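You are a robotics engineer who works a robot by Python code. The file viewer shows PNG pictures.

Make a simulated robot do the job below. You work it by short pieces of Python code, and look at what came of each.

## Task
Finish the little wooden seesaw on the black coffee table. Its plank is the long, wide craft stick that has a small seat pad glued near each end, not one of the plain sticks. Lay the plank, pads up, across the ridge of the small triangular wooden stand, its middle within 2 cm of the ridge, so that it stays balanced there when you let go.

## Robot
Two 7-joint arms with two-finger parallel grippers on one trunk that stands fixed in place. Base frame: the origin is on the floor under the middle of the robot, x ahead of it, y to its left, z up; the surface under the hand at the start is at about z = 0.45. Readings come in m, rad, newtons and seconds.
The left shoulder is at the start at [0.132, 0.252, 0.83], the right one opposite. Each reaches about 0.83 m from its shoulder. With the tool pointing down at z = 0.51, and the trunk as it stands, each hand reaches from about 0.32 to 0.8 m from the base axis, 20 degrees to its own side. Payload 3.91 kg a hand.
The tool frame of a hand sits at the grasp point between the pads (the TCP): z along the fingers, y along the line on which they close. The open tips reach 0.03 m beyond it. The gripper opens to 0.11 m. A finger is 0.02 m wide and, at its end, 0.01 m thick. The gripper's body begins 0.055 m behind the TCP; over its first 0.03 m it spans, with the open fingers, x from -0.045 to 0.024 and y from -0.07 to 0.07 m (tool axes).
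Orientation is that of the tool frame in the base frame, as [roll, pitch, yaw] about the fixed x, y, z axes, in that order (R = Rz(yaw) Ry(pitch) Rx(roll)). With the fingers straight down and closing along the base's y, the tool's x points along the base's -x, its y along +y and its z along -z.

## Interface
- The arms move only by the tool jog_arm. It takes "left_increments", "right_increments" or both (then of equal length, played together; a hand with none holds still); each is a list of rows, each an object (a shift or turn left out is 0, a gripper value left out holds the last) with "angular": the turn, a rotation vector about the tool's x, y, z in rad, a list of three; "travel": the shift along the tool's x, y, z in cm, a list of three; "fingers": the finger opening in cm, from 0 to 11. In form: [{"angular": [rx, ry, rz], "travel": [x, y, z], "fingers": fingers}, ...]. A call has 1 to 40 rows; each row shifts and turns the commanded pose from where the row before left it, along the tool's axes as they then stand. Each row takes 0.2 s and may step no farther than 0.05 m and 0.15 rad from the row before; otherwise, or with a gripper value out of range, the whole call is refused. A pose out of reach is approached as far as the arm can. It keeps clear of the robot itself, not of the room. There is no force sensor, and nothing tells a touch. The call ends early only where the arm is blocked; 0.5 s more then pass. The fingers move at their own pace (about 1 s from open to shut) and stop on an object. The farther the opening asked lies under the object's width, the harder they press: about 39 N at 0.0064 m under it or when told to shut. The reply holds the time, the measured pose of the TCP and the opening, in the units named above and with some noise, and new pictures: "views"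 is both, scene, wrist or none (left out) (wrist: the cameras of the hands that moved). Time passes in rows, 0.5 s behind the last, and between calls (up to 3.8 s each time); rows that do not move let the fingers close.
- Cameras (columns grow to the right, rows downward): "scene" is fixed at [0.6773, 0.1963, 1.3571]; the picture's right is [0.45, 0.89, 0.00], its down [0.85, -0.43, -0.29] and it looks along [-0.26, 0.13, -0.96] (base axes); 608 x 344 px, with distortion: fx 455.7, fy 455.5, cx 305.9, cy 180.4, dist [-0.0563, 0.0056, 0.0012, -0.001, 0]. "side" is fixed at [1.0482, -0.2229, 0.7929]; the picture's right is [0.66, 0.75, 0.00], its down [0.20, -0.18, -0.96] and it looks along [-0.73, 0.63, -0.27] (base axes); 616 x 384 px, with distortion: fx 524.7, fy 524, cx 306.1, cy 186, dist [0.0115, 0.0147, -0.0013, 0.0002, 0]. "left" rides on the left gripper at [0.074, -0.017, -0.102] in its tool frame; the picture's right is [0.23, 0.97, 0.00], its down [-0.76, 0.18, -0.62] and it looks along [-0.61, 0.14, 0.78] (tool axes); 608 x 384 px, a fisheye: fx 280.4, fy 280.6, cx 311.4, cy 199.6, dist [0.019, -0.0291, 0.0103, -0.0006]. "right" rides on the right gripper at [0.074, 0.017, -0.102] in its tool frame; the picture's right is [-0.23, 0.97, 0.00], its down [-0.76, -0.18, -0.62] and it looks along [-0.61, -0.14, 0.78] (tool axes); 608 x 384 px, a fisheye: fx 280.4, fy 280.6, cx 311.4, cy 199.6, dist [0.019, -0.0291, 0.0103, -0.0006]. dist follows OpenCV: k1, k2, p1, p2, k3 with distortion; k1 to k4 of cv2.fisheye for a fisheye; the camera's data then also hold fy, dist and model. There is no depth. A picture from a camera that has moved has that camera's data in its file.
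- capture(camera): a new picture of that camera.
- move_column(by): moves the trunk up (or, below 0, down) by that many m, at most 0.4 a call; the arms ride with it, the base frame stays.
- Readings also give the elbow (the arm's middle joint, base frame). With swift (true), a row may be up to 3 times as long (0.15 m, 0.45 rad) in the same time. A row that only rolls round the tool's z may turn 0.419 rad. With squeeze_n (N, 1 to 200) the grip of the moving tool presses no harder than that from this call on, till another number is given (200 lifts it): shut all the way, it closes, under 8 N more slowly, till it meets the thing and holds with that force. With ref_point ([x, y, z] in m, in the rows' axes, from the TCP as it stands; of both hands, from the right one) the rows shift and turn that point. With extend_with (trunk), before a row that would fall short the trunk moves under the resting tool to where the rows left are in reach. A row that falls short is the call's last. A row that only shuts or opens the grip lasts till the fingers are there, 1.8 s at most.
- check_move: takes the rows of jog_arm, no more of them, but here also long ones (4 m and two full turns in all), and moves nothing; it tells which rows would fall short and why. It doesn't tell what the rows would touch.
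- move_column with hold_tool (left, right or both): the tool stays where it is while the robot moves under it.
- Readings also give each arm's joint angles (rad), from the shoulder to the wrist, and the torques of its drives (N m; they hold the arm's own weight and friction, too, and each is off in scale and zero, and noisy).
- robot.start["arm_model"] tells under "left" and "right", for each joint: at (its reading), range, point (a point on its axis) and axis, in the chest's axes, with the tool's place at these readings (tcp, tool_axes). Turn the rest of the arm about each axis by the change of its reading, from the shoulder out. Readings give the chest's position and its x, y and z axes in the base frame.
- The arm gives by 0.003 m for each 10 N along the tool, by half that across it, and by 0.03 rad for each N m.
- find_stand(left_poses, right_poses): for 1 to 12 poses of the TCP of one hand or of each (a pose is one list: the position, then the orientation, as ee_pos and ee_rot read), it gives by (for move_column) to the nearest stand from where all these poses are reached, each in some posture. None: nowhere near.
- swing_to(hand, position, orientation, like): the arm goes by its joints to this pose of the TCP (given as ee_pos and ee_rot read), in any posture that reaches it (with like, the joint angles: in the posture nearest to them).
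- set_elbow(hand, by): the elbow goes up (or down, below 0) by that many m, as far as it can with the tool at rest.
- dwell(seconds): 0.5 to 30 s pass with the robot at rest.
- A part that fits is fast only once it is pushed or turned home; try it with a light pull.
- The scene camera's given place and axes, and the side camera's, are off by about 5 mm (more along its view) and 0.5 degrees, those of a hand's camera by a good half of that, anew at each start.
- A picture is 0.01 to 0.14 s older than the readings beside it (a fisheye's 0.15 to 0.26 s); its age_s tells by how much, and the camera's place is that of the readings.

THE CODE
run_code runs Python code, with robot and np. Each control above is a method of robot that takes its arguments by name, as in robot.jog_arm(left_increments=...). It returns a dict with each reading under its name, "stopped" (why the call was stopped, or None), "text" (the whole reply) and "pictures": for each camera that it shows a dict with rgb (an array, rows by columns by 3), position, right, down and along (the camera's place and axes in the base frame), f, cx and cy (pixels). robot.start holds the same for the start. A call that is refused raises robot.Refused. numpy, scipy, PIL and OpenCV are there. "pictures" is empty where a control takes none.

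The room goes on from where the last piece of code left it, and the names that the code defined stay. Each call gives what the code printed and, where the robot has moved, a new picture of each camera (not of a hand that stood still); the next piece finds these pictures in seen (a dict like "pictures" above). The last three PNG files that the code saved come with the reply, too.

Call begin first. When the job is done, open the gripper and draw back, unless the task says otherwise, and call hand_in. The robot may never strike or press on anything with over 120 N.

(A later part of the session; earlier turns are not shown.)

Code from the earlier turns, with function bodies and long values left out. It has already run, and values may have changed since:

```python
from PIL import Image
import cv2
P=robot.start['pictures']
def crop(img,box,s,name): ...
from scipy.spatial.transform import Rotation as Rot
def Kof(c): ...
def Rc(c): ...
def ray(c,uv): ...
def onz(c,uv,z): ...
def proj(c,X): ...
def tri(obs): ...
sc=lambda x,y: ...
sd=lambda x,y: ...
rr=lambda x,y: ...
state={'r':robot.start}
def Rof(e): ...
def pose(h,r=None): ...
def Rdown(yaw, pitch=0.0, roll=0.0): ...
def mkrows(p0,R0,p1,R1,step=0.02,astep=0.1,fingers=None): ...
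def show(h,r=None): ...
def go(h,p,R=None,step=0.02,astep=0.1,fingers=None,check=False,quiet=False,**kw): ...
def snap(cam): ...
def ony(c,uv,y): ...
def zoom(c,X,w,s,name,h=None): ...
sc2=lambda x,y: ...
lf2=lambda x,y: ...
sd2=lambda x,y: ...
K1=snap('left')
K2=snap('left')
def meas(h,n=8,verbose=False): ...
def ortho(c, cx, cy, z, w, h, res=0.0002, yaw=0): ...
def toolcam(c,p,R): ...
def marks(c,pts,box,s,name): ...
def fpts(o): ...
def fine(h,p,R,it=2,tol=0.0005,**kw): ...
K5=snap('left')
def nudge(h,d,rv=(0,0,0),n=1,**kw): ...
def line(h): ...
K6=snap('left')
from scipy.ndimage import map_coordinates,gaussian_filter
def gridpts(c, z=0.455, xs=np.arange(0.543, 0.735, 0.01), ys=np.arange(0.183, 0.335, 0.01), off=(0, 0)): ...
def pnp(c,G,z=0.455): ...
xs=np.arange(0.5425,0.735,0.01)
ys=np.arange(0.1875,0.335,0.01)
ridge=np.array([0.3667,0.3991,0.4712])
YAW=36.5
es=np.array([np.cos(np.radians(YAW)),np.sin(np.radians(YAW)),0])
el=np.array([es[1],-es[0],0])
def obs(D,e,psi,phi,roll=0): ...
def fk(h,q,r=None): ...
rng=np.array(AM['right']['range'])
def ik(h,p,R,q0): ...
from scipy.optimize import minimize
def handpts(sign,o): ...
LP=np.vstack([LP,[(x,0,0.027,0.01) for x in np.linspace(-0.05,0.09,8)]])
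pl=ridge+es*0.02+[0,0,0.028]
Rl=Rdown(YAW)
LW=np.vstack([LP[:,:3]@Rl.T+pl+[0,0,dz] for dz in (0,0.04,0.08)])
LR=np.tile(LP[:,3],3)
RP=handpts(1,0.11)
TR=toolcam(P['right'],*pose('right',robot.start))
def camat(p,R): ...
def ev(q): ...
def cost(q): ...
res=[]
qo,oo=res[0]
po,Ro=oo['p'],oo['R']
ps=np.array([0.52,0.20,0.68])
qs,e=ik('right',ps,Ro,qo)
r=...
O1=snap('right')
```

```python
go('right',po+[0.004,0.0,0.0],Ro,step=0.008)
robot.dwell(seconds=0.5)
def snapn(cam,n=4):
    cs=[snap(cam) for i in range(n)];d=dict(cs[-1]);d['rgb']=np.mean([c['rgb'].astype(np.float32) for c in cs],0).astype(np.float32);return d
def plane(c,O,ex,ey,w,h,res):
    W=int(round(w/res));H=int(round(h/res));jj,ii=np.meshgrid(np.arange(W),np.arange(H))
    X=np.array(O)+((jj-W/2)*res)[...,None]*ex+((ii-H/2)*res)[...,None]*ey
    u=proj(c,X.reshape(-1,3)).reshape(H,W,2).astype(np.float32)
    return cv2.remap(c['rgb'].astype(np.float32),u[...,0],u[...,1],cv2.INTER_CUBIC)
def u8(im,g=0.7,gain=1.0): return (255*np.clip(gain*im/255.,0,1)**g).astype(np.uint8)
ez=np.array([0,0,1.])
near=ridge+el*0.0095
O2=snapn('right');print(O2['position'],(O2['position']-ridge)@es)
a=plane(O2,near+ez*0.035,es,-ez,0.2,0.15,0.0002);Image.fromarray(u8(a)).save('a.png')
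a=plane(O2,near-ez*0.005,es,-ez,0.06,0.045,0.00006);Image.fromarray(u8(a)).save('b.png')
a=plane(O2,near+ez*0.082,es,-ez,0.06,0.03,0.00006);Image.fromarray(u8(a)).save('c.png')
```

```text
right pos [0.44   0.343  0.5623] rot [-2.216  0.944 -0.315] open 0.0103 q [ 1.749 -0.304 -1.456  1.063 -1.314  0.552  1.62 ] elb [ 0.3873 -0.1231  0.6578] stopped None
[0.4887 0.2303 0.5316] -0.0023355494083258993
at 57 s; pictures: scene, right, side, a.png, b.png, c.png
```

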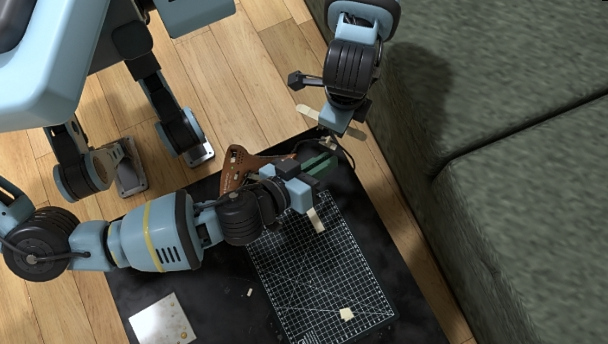

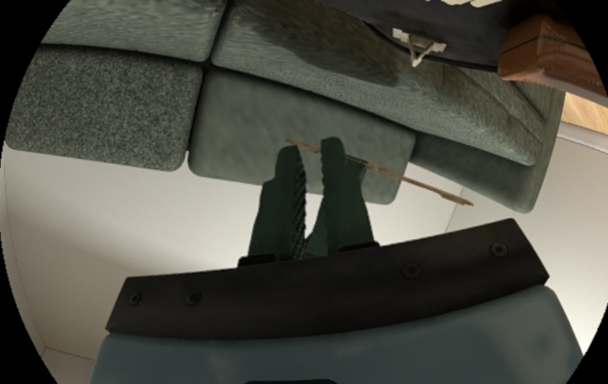

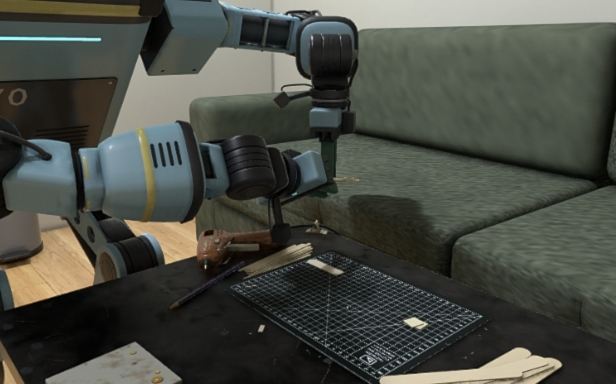

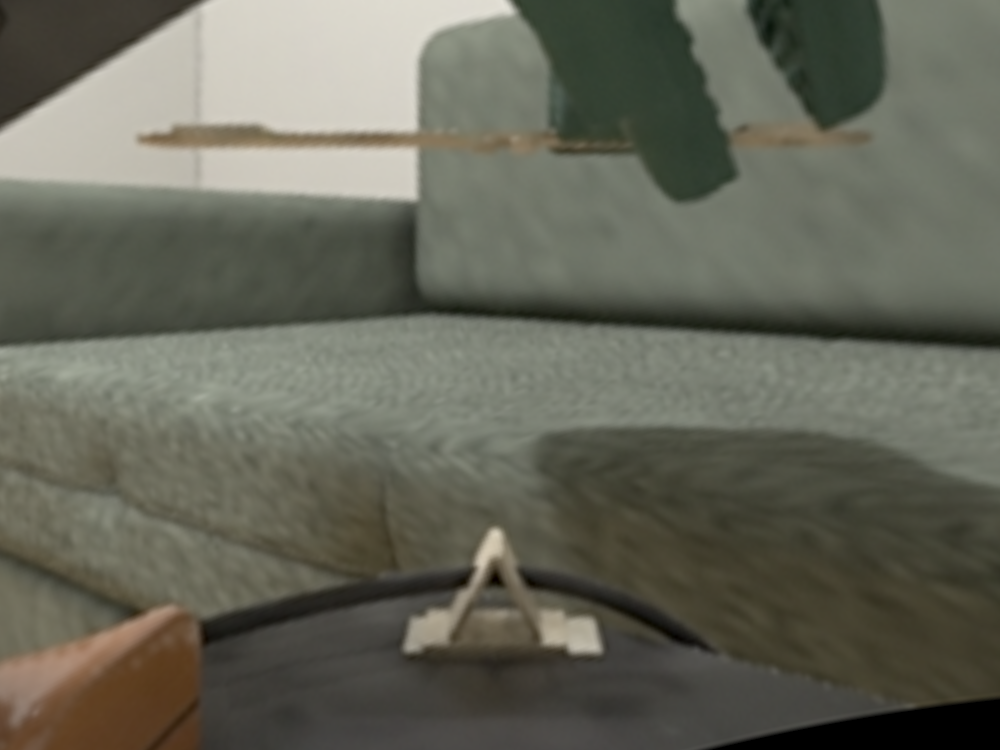

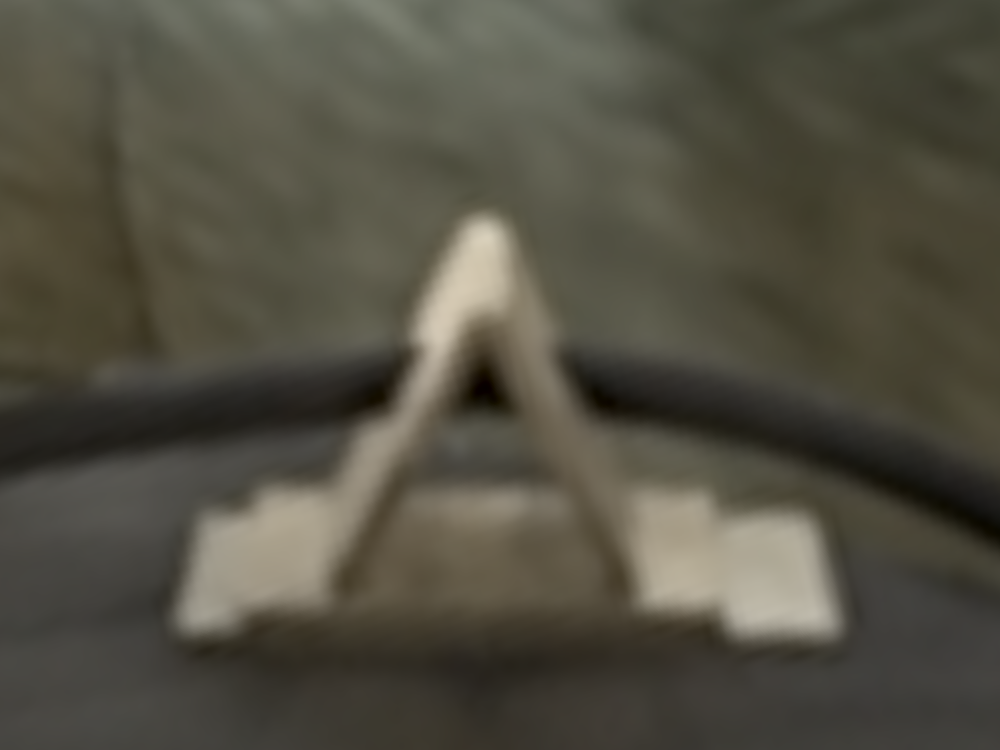

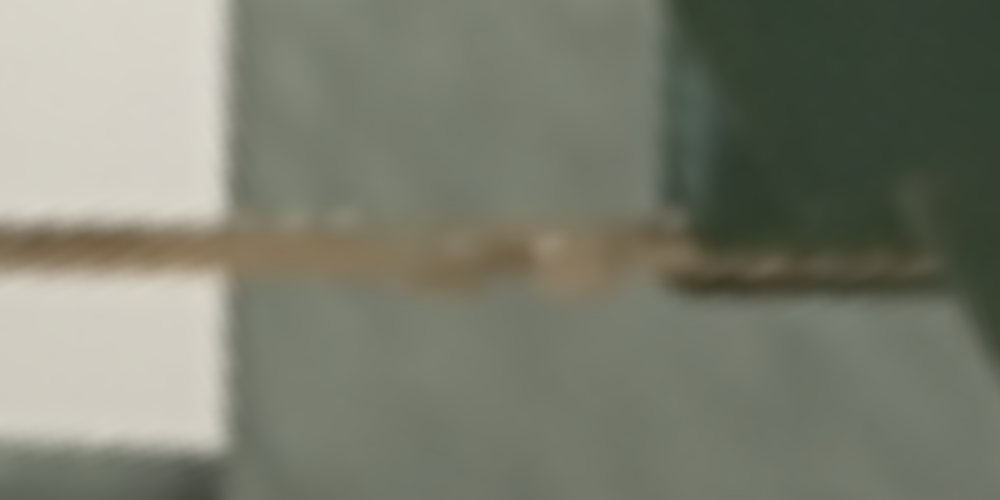

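```python
nudge('left',-es*0.001+[0,0,-0.065],n=12);line('left')
robot.dwell(seconds=0.5)
def view(zc=0.006,n=4):
    global O,L
    O=snapn('right',n);L=snapn('left',2)
    a=u8(plane(O,near+ez*zc,es,-ez,0.05,0.04,0.00005))
    for k in range(-20,21,5): a[:12,500+k*20]=(255,0,0);a[-12:,500+k*20]=(255,0,0)
    a[::8,500]=(255,0,0)
    b=u8(plane(O,near+ez*0.0,es,-ez,0.2,0.06,0.0002))
    Image.fromarray(np.vstack([a,b])).save('a.png')
    c=u8(plane(L,ridge,es,el,0.1,0.06,0.0001),0.8);c[::8,500]=(255,0,0);c[300,::8]=(255,0,0)
    Image.fromarray(c).save('b.png')
    print('rcam',O['position'],'lcam',L['position'])
view()
```

```text
[0.3798 0.4141 0.5184] [ 3.136  0.005 -2.507] 0.0169 [ 4.94  5.77  5.46  0.49  0.11 -0.08  0.21]
rcam [0.4888 0.2302 0.5317] lcam [0.3318 0.356  0.62  ]
at 61 s; pictures: scene, left, side, a.png, b.png
```

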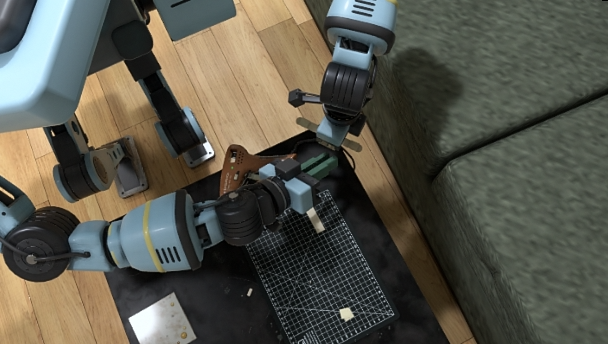

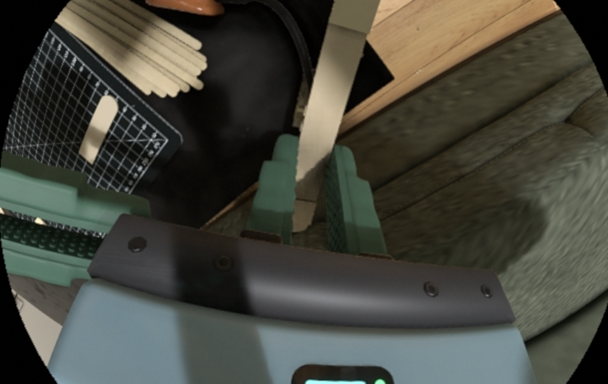

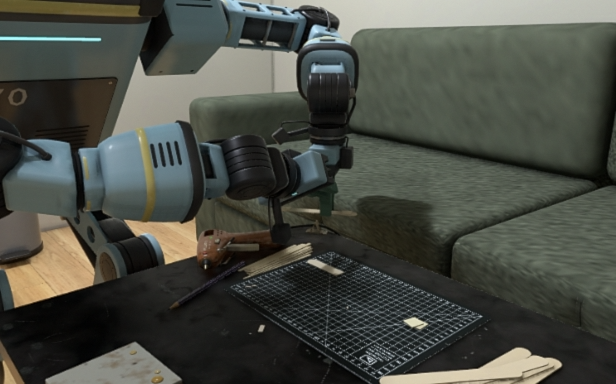

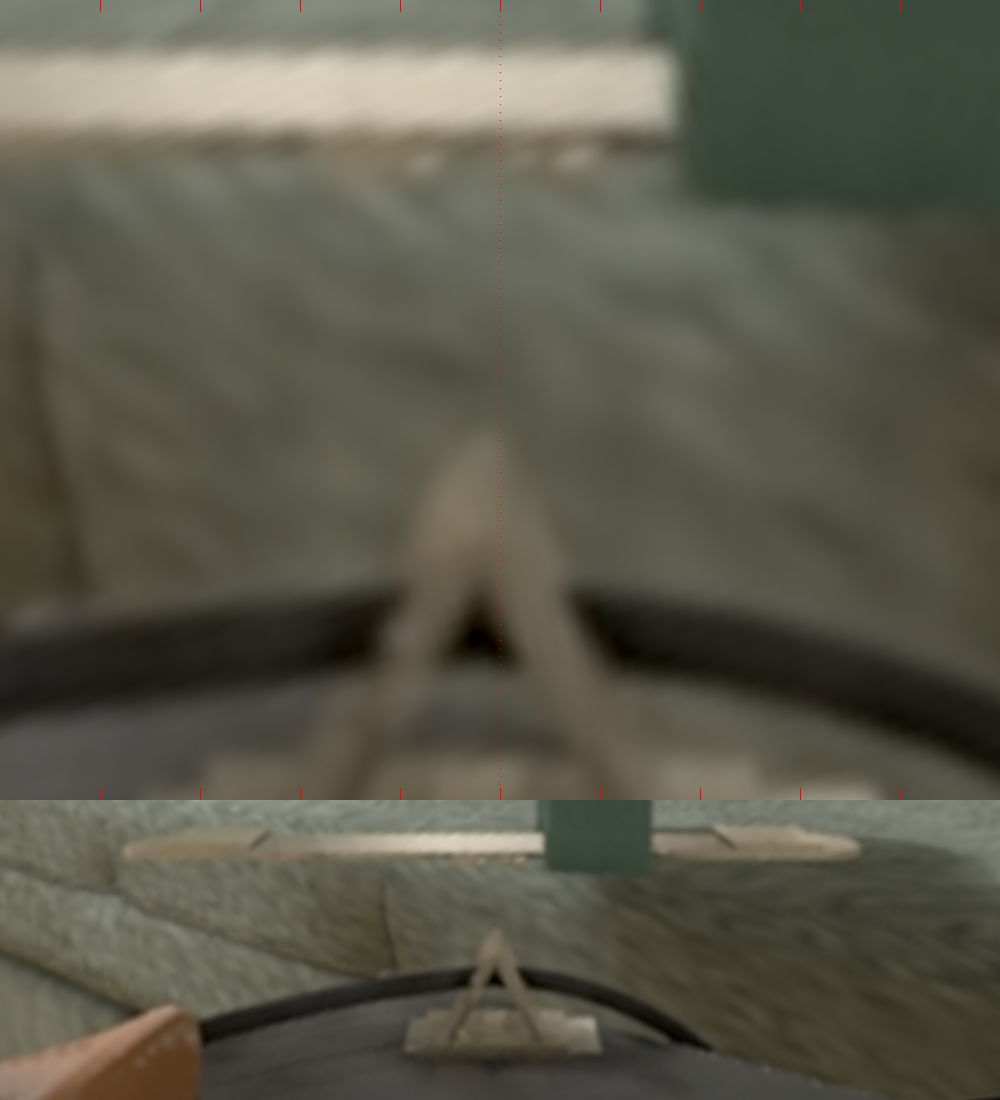

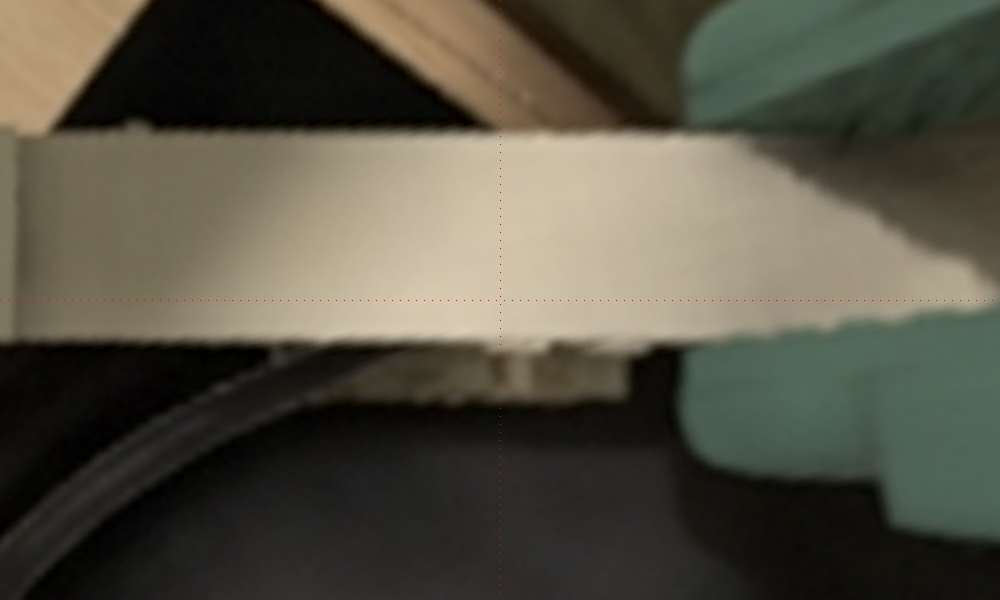

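```python
ep=np.array([np.cos(np.radians(94.7)),np.sin(np.radians(94.7)),0]);eq=np.array([ep[1],-ep[0],0])
rows=[];rows2=[]
for c in (K1,K2,K5,K6):
    off=0.003 if c is K1 or c is K2 else 0
    G=gridpts(c,xs=xs-off,ys=ys+0.001);G[:,0]+=off;d,v,e=pnp(c,G)
    a=u8(plane(d,[0.6695,0.3008,0.4582],ep,eq,0.17,0.03,0.00012),0.8);a[::6,708]=(255,0,0);rows.append(a)
    side=-1 if off else 1
    a=u8(plane(d,np.array([0.6695,0.3008,0.4566])+side*eq*0.0095,ep,eq,0.03,0.008,0.00003),0.8);a[::6,500]=(255,0,0);rows2.append(a)
Image.fromarray(np.vstack(rows)).save('a.png');Image.fromarray(np.vstack(rows2)).save('b.png')
```

```text
at 61 s; pictures: a.png, b.png
```

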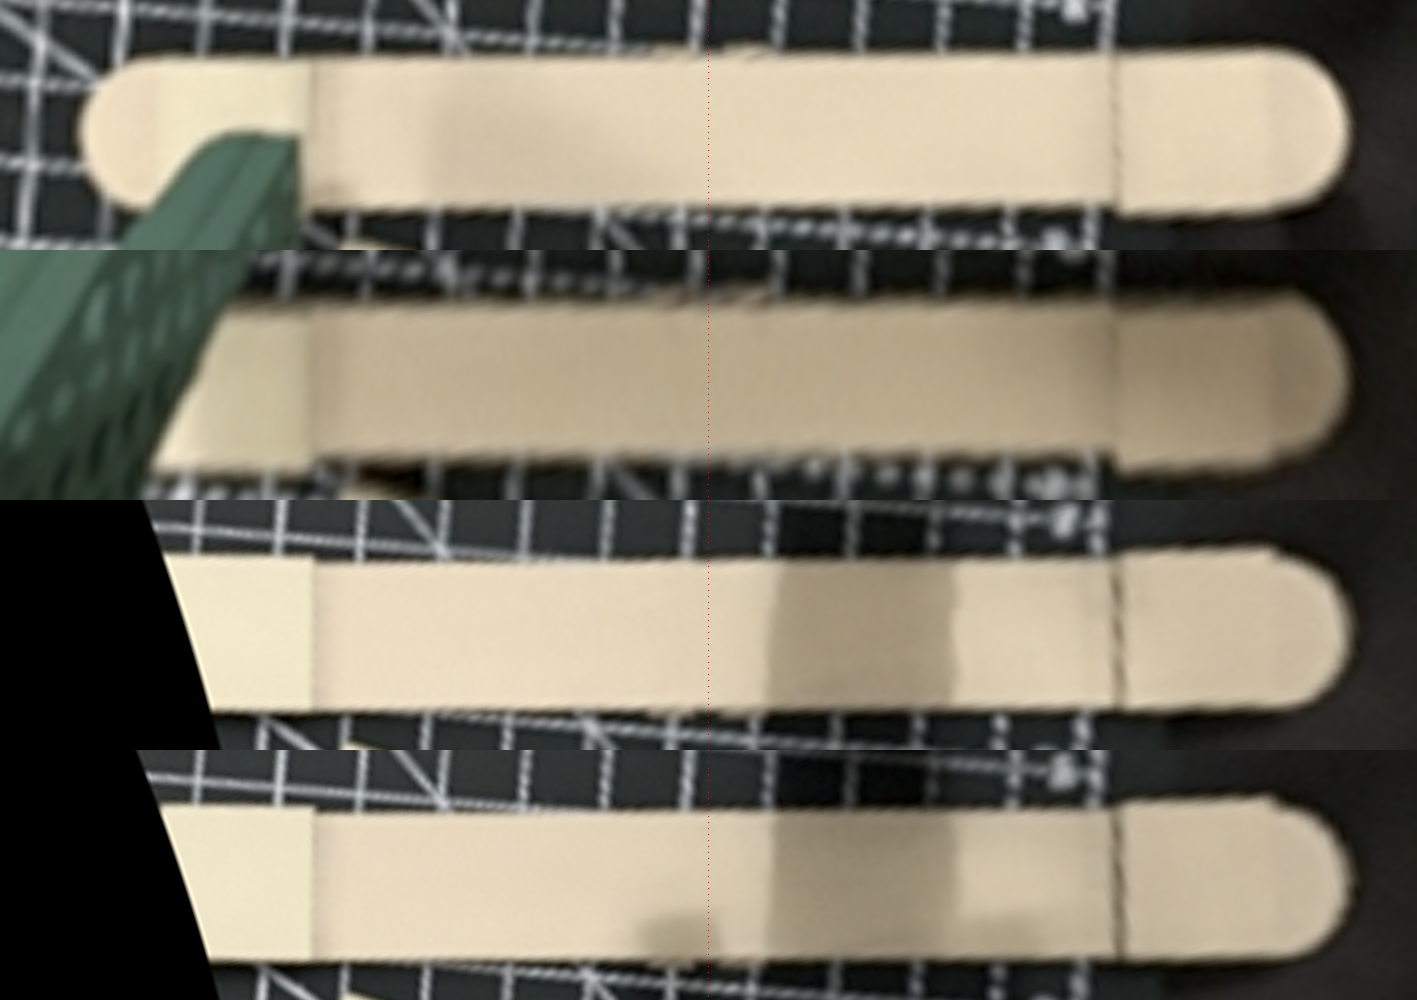

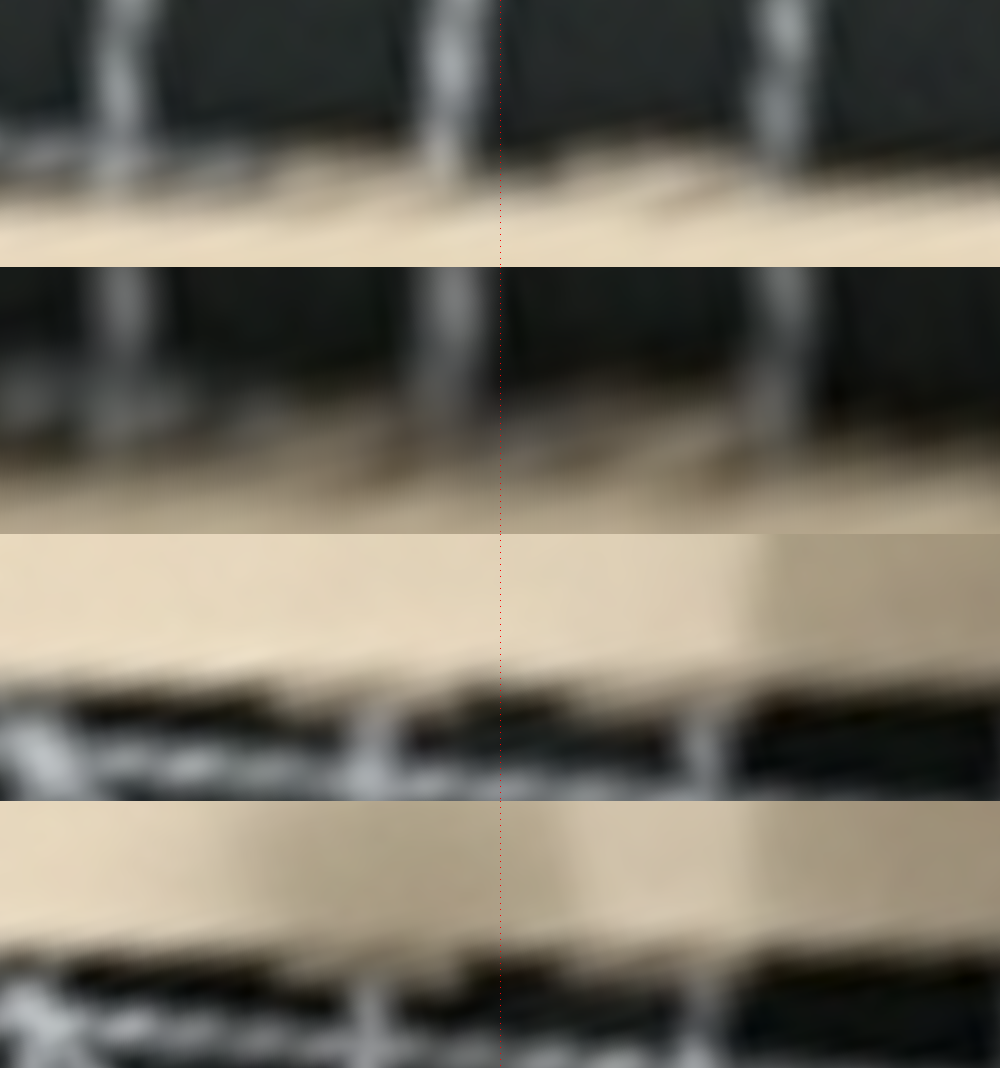

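```python
nudge('left',el*0.002+[0,0,-0.010],n=6);line('left')
robot.dwell(seconds=0.5)
def view(n=6,zc=0.002):
    global O,L
    O=snapn('right',n);L=snapn('left',3)
    a=plane(O,near+ez*zc,es,-ez,0.04,0.028,0.00004)
    lo,hi=np.percentile(a,1),np.percentile(a,97);a=u8((a-lo)/(hi-lo)*255,0.8)
    for k in range(-19,20): a[:(14 if k%5==0 else 6),500+k*25]=(255,0,0)
    a[::10,500]=(255,0,0)
    b=u8(plane(O,near+ez*0.0,es,-ez,0.2,0.06,0.0002))
    Image.fromarray(np.vstack([a,b])).save('a.png')
    c=u8(plane(L,near,es,el,0.04,0.02,0.00004),0.7);c[::10,500]=(255,0,0)
    Image.fromarray(c).save('b.png')
    print('rcam',O['position'],'lcam',L['position'])
view()
```

```text
[0.3822 0.411  0.5084] [ 3.138  0.007 -2.507] 0.0169 [ 4.91  5.13  5.15  1.03  0.11 -0.13  0.2 ]
rcam [0.4888 0.2302 0.5317] lcam [0.3329 0.3528 0.6093]
at 63 s; pictures: scene, left, side, a.png, b.png
```

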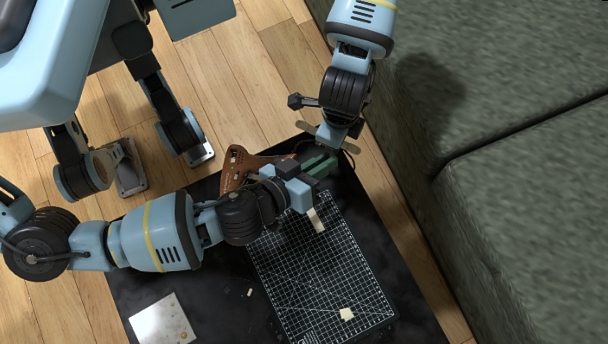

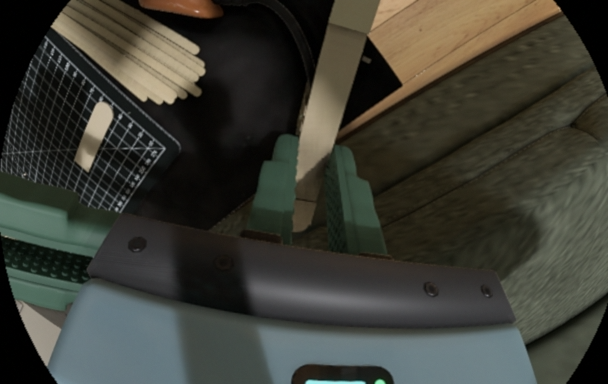

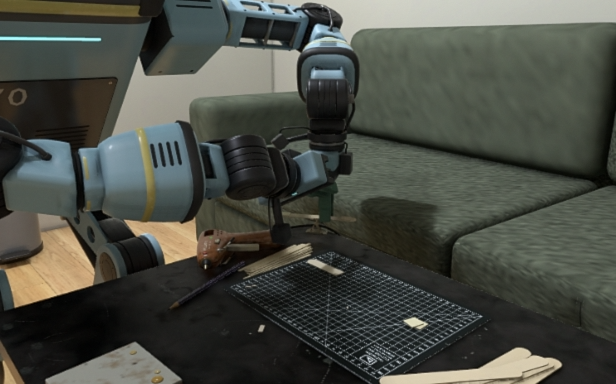

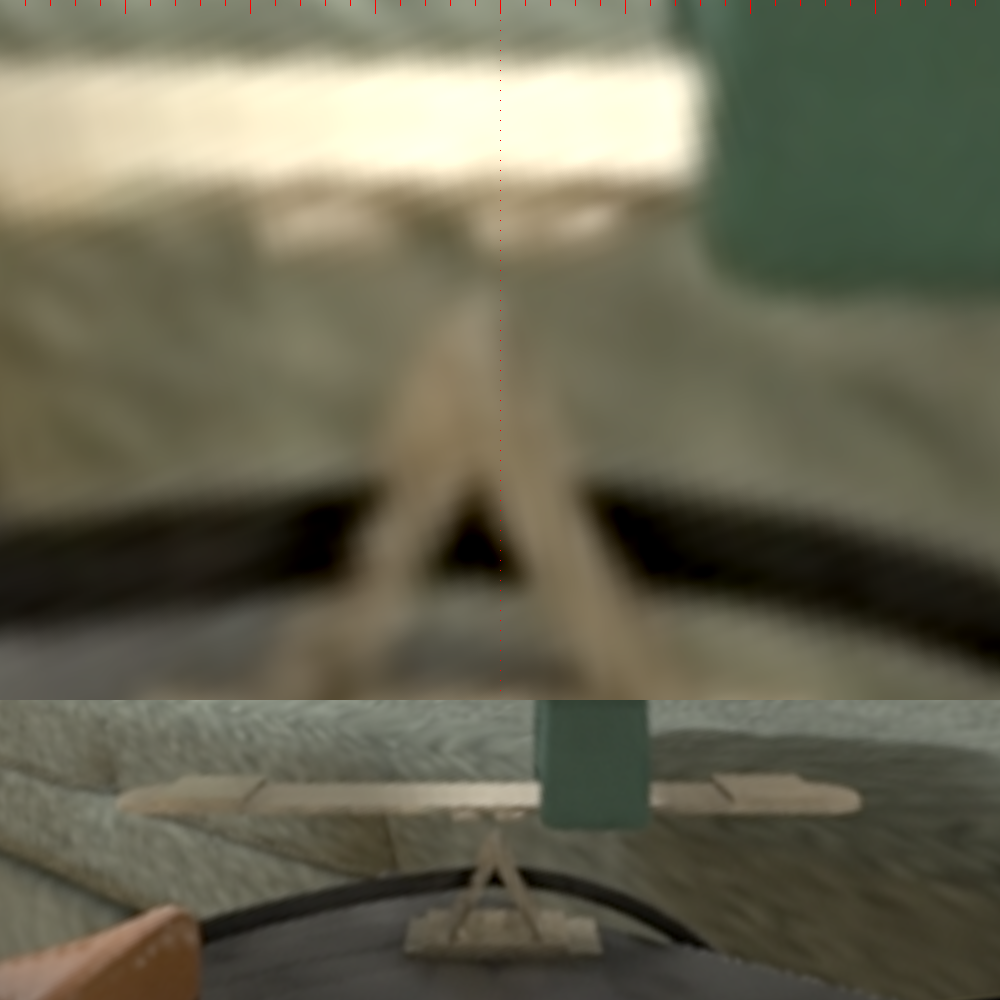

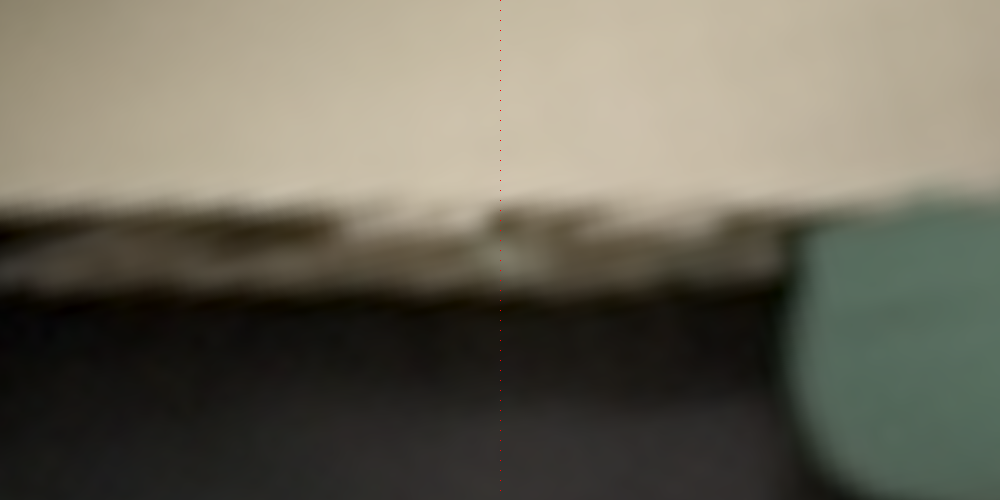

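```python
RES=0.00004
def rect(O,zc=0.0): return plane(O,near+ez*zc,es,-ez,0.04,0.04,RES)   # 1000x1000, centre = near
def edge(prof,a,b,sign):
    g=sign*np.gradient(gaussian_filter(prof,3))[a:b];k=g.argmax();m=np.clip(g-0.4*g[k],0,None)
    w=np.arange(len(g));m[abs(w-k)>25]=0;return a+(m*w).sum()/m.sum()
def sym(prof,c0,half):
    best=[];cs=np.arange(c0-60,c0+60,0.5);t=np.arange(1,half)
    for c in cs:
        l=np.interp(c-t,np.arange(len(prof)),prof);r=np.interp(c+t,np.arange(len(prof)),prof);best.append(np.corrcoef(l,r)[0,1])
    return cs[np.argmax(best)],max(best)
def measure(O,verbose=True):
    a=rect(O);g=a.mean(2);red=a[...,0]
    # stand: symmetry of the A-frame against the dark cord
    st,q=sym(g[610:655].mean(0),478,190)
    # plank: bright top band
    col=gaussian_filter(red[:,430:560].mean(1),4);k=col[:600].argmax()
    zt=edge(col,max(k-110,0),k,1);zb=edge(col,k,k+110,-1)
    fe=edge(red[int(zt+30):int(zb-30)].mean(0),620,860,-1)
    pr=red[int(zb+35):int(zb+62)].mean(0)
    t=np.arange(-230,231);tm=gaussian_filter(((abs(t)>40)&(abs(t)<182)).astype(float),12);tm-=tm.mean()
    cs=np.arange(int(fe-265-50),int(fe-265+50));sc_=[(pr[c-230:c+231]*tm).sum() for c in cs];gr=cs[int(np.argmax(sc_))]
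    fb=edge(gaussian_filter(a[:,int(fe+60):int(fe+250),0].mean(1),2),int(zb+50),int(zb+200),1)
    mm=lambda x:round(float((x-500)*RES*1000),2)
    o=dict(stand=mm(st),groove=mm(gr),finger=mm(fe),off_g=round(mm(gr)-mm(st),2),off_f=round(mm(fe)-10.6-mm(st),2),top_near=-mm(zb),top_far=-mm(zt),fing_bot=-mm(fb))
    if verbose: print(o)
    return o
measure(O);print('ref stand',(sym(rect(O2).mean(2)[610:655].mean(0),478,190)[0]-500)*0.04,'top',(sym(rect(O2).mean(2)[395:470].mean(0),478,100)[0]-500)*0.04)
for i in range(3):
    nudge('left',es*0.0005+[0,0,-0.0007]);robot.dwell(seconds=0.5);line('left');measure(snapn('right',4))
view()
```

```text
{'stand': -0.92, 'groove': -2.64, 'finger': 7.92, 'off_g': -1.72, 'off_f': -1.76, 'top_near': 8.91, 'top_far': 13.42, 'fing_bot': 4.01}
ref stand -0.96 top -1.16
[0.3825 0.4119 0.5062] [ 3.138  0.007 -2.507] 0.0169 [ 5.03  5.19  5.31  0.58  0.14 -0.13  0.21]
{'stand': -0.98, 'groove': -1.8, 'finger': 8.87, 'off_g': -0.82, 'off_f': -0.75, 'top_near': 7.97, 'top_far': 12.63, 'fing_bot': 3.11}
[0.3825 0.4104 0.5042] [ 3.136  0.007 -2.507] 0.0169 [ 5.2   5.    5.17  0.62  0.21 -0.1   0.23]
{'stand': -0.94, 'groove': -1.28, 'finger': 9.39, 'off_g': -0.34, 'off_f': -0.27, 'top_near': 6.73, 'top_far': 11.48, 'fing_bot': 1.72}
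[0.3839 0.4124 0.5052] [ 3.136  0.005 -2.507] 0.0169 [ 6.16  4.58  5.19  0.65  0.19 -0.18  0.15]
{'stand': -0.9, 'groove': -0.28, 'finger': 10.29, 'off_g': 0.62, 'off_f': 0.59, 'top_near': 6.92, 'top_far': 11.64, 'fing_bot': 1.93}
rcam [0.4888 0.2302 0.5317] lcam [0.335  0.3526 0.6083]
at 66 s; pictures: scene, side, a.png, b.png
```

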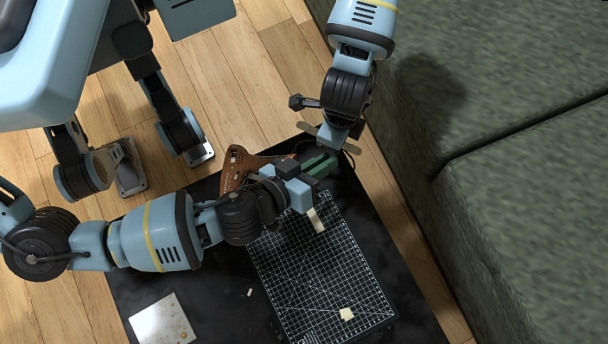

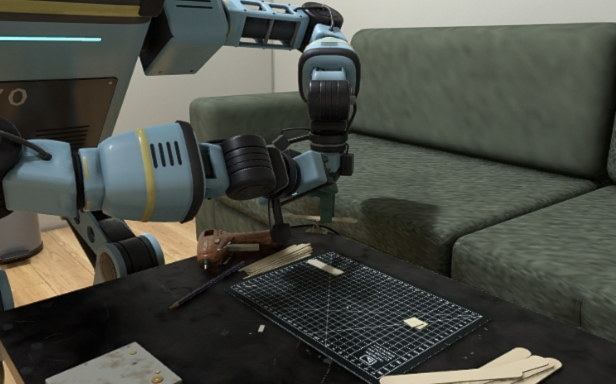

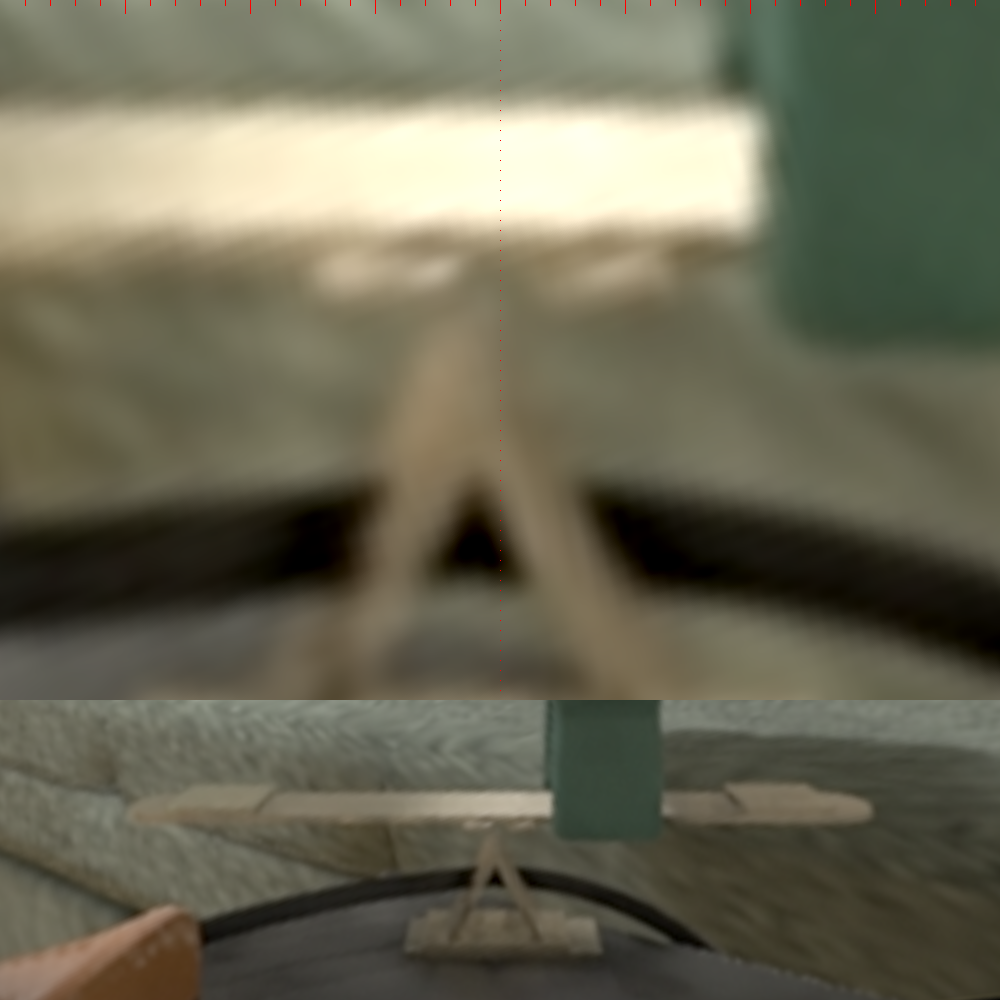

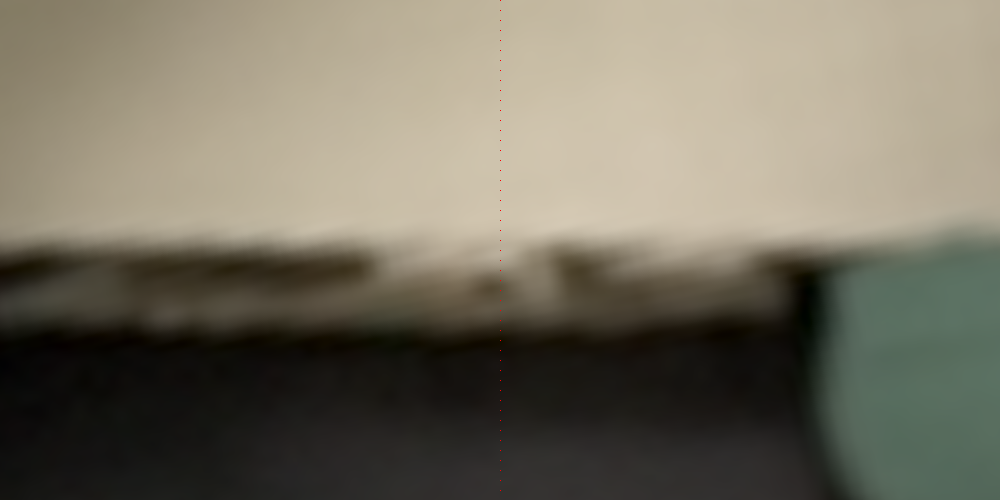

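```python
def mstep(ds,dz,dl=0,n=2):
    nudge('left',(es*ds+el*dl+ez*dz)/1000,n=n);robot.dwell(seconds=0.5)
    print('cmd',round(ds,2),round(dz,2),end=' ');return measure(snapn('right',3))
m=measure(snapn('right',3))
for i in range(7):
    off=(m['off_g']+m['off_f'])/2
    dz=float(np.clip(4.4-m['top_near'],-0.7,0.5))
    if abs(off)<0.15 and abs(dz)<0.4: break
    m=mstep(float(np.clip(-0.6*off,-0.4,0.4)),dz*0.8)
line('left');view()
```

```text
{'stand': -0.9, 'groove': -0.28, 'finger': 10.29, 'off_g': 0.62, 'off_f': 0.59, 'top_near': 6.92, 'top_far': 11.64, 'fing_bot': 1.96}
cmd -0.36 -0.56 {'stand': -0.94, 'groove': -0.16, 'finger': 10.26, 'off_g': 0.78, 'off_f': 0.6, 'top_near': 5.87, 'top_far': 10.63, 'fing_bot': 0.84}
cmd -0.4 -0.56 {'stand': -0.9, 'groove': -0.04, 'finger': 10.28, 'off_g': 0.86, 'off_f': 0.58, 'top_near': 5.87, 'top_far': 10.64, 'fing_bot': 0.87}
cmd -0.4 -0.56 {'stand': -0.92, 'groove': -1.24, 'finger': 9.37, 'off_g': -0.32, 'off_f': -0.31, 'top_near': 4.79, 'top_far': 9.61, 'fing_bot': -0.44}
cmd 0.19 -0.31 {'stand': -0.92, 'groove': -1.04, 'finger': 9.4, 'off_g': -0.12, 'off_f': -0.28, 'top_near': 4.78, 'top_far': 9.61, 'fing_bot': -0.45}
cmd 0.12 -0.3 {'stand': -0.94, 'groove': -1.76, 'finger': 8.43, 'off_g': -0.82, 'off_f': -1.23, 'top_near': 3.58, 'top_far': 8.56, 'fing_bot': -1.74}
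cmd 0.4 0.4 {'stand': -0.86, 'groove': -0.72, 'finger': 9.62, 'off_g': 0.14, 'off_f': -0.12, 'top_near': 4.96, 'top_far': 9.8, 'fing_bot': -0.2}
cmd -0.01 -0.45 {'stand': -0.82, 'groove': -0.72, 'finger': 9.98, 'off_g': 0.1, 'off_f': 0.2, 'top_near': 3.56, 'top_far': 8.57, 'fing_bot': -1.7}
[0.3838 0.4115 0.5032] [ 3.136  0.005 -2.507] 0.0169 [ 5.15  4.82  5.23  0.68  0.17 -0.13  0.21]
rcam [0.4889 0.2302 0.5317] lcam [0.335  0.3536 0.6043]
at 73 s; pictures: scene, left, side, a.png, b.png
```

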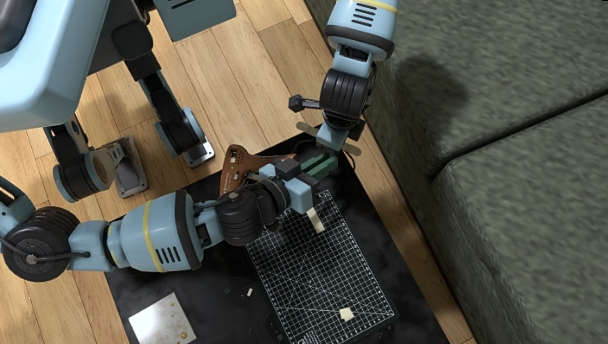

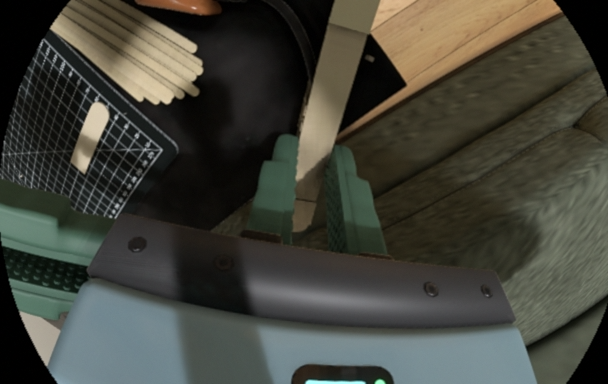

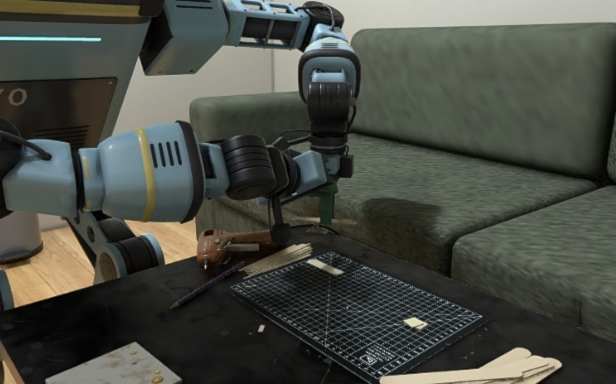

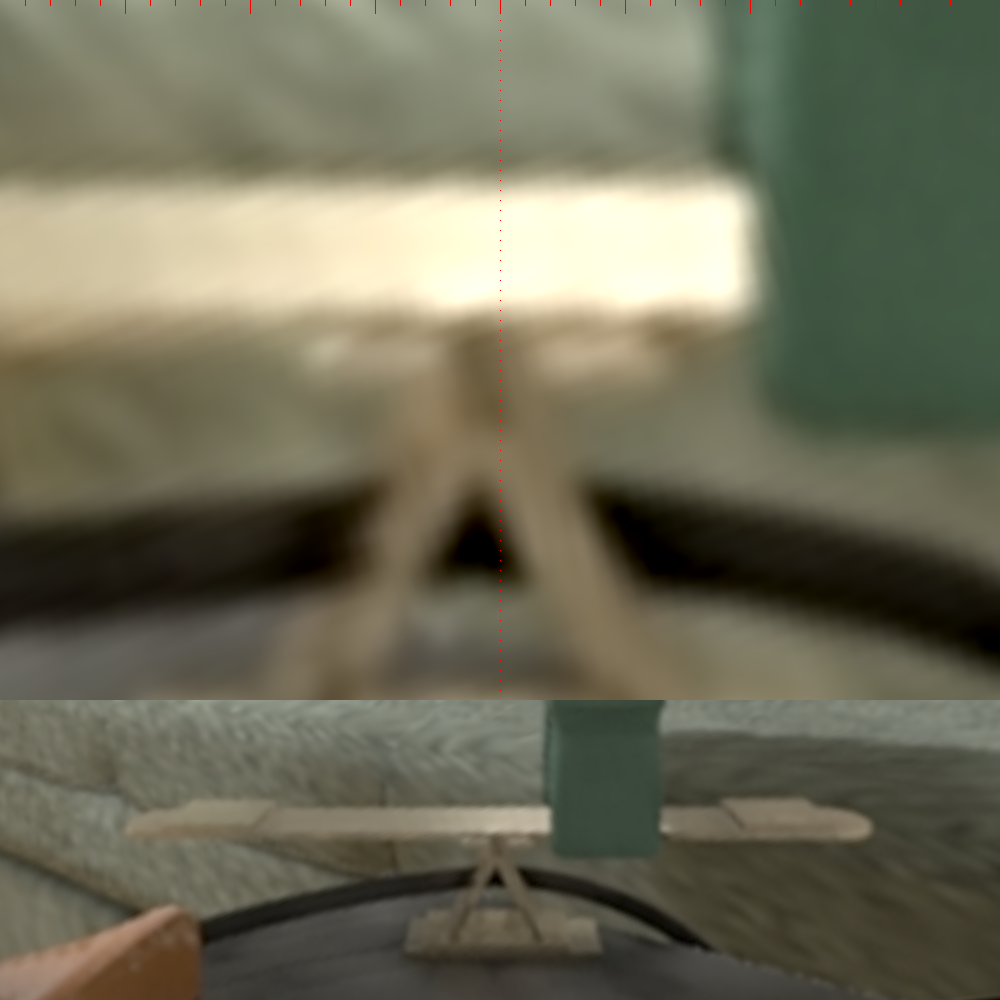

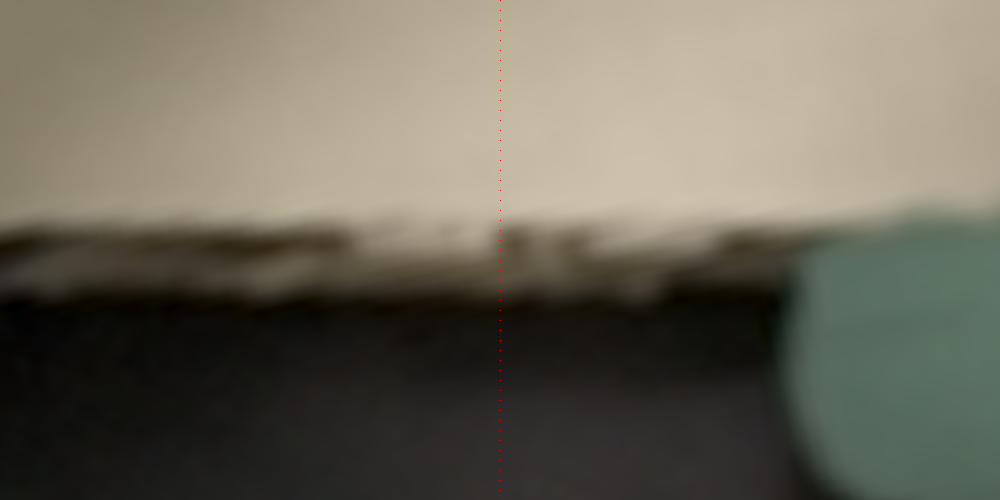

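```python
def tilt(O):
    a=plane(O,near,es,-ez,0.2,0.04,0.0001)[...,0];out=[]
    for x0,x1 in((560,760),(1350,1420)):
        col=gaussian_filter(a[:,x0:x1].mean(1),2);k=col[40:230].argmax()+40
        out.append(round(float((200-edge(col,max(k-60,0),k,1))*0.1),2))
    return out
def mstep(ds,dz,dl=0,n=1):
    global O
    nudge('left',(es*ds+el*dl+ez*dz)/1000,n=n);robot.dwell(seconds=0.5)
    O=snapn('right',3);print('cmd',round(ds,2),round(dz,2),'tilt',tilt(O),'tq',state['r']['left_joint torques'][:4],end=' ');return measure(O)
print(tilt(O))
for i in range(4):
    m=mstep(0,-0.3)
    if abs(m['off_f'])>0.4 or m['top_near']<2.8: break
line('left');view()
```

```text
[8.49, 8.59]
cmd 0 -0.3 tilt [8.54, 8.65] tq [5.87, 4.58, 5.33, 0.7] {'stand': -1.0, 'groove': -0.76, 'finger': 10.03, 'off_g': 0.24, 'off_f': 0.43, 'top_near': 3.63, 'top_far': 8.61, 'fing_bot': -1.63}
[0.3838 0.4117 0.5033] [ 3.136  0.007 -2.507] 0.0169 [ 5.87  4.58  5.33  0.7   0.15 -0.13  0.18]
rcam [0.4888 0.2302 0.5317] lcam [0.335  0.3537 0.6043]
at 74 s; pictures: scene, side, a.png, b.png
```

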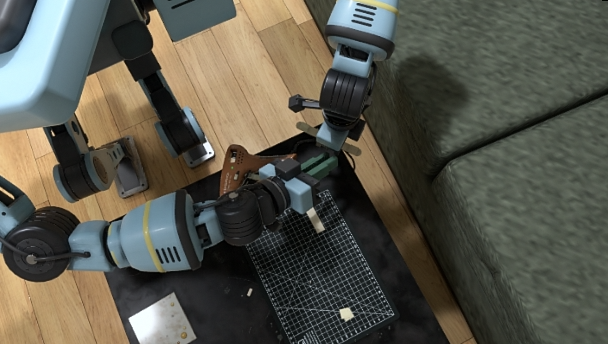

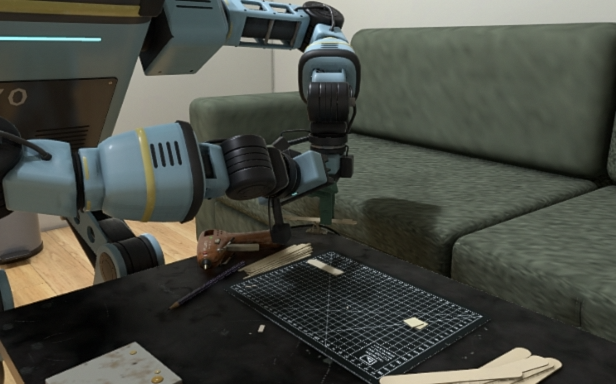

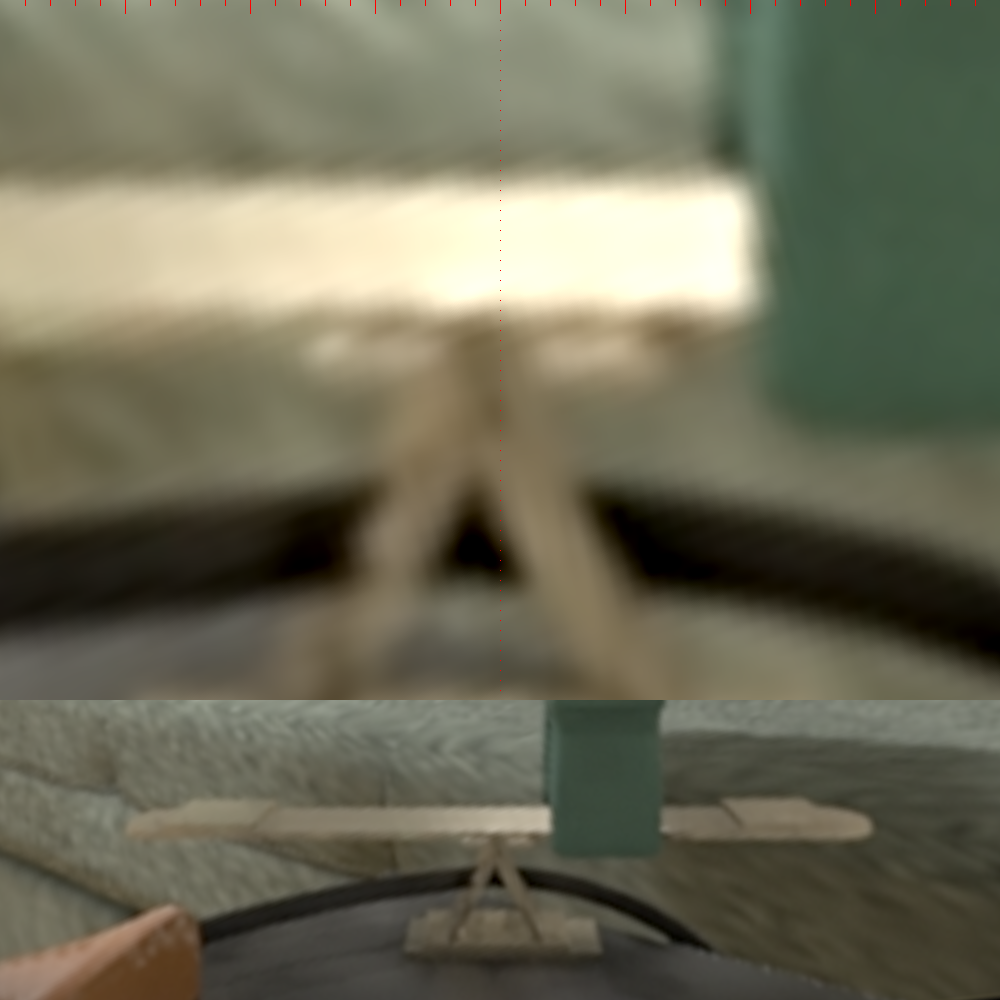

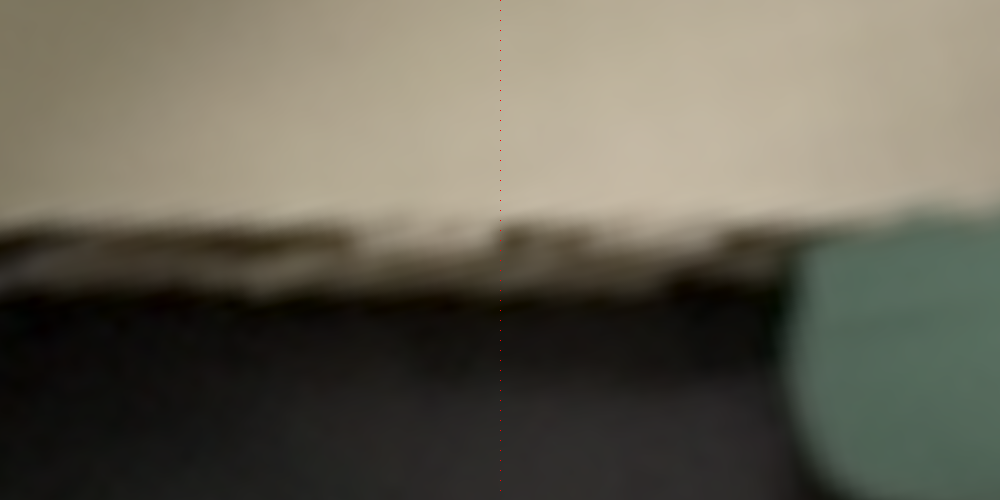

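```python
for i in range(4):
    m=mstep(-0.05,-0.3)
    off=(m['finger']-10.65+m['groove'])/2+0.96
    if abs(off)>0.45 or m['top_near']<2.8: break
print(off);line('left');view()
```

```text
cmd -0.05 -0.3 tilt [8.53, 8.63] tq [5.68, 5.16, 5.26, 0.64] {'stand': -0.92, 'groove': -0.76, 'finger': 10.03, 'off_g': 0.16, 'off_f': 0.35, 'top_near': 3.64, 'top_far': 8.64, 'fing_bot': -1.67}
cmd -0.05 -0.3 tilt [7.48, 7.59] tq [5.46, 4.98, 5.17, 0.99] {'stand': -0.96, 'groove': -1.44, 'finger': 9.02, 'off_g': -0.48, 'off_f': -0.62, 'top_near': 2.56, 'top_far': 7.53, 'fing_bot': -2.82}
-0.5750000000000004
[0.3831 0.4104 0.5017] [ 3.136  0.005 -2.507] 0.0169 [ 5.46  4.98  5.17  0.99  0.09 -0.11  0.2 ]
rcam [0.4888 0.2302 0.5317] lcam [0.3347 0.3511 0.6039]
at 76 s; pictures: scene, side, a.png, b.png
```

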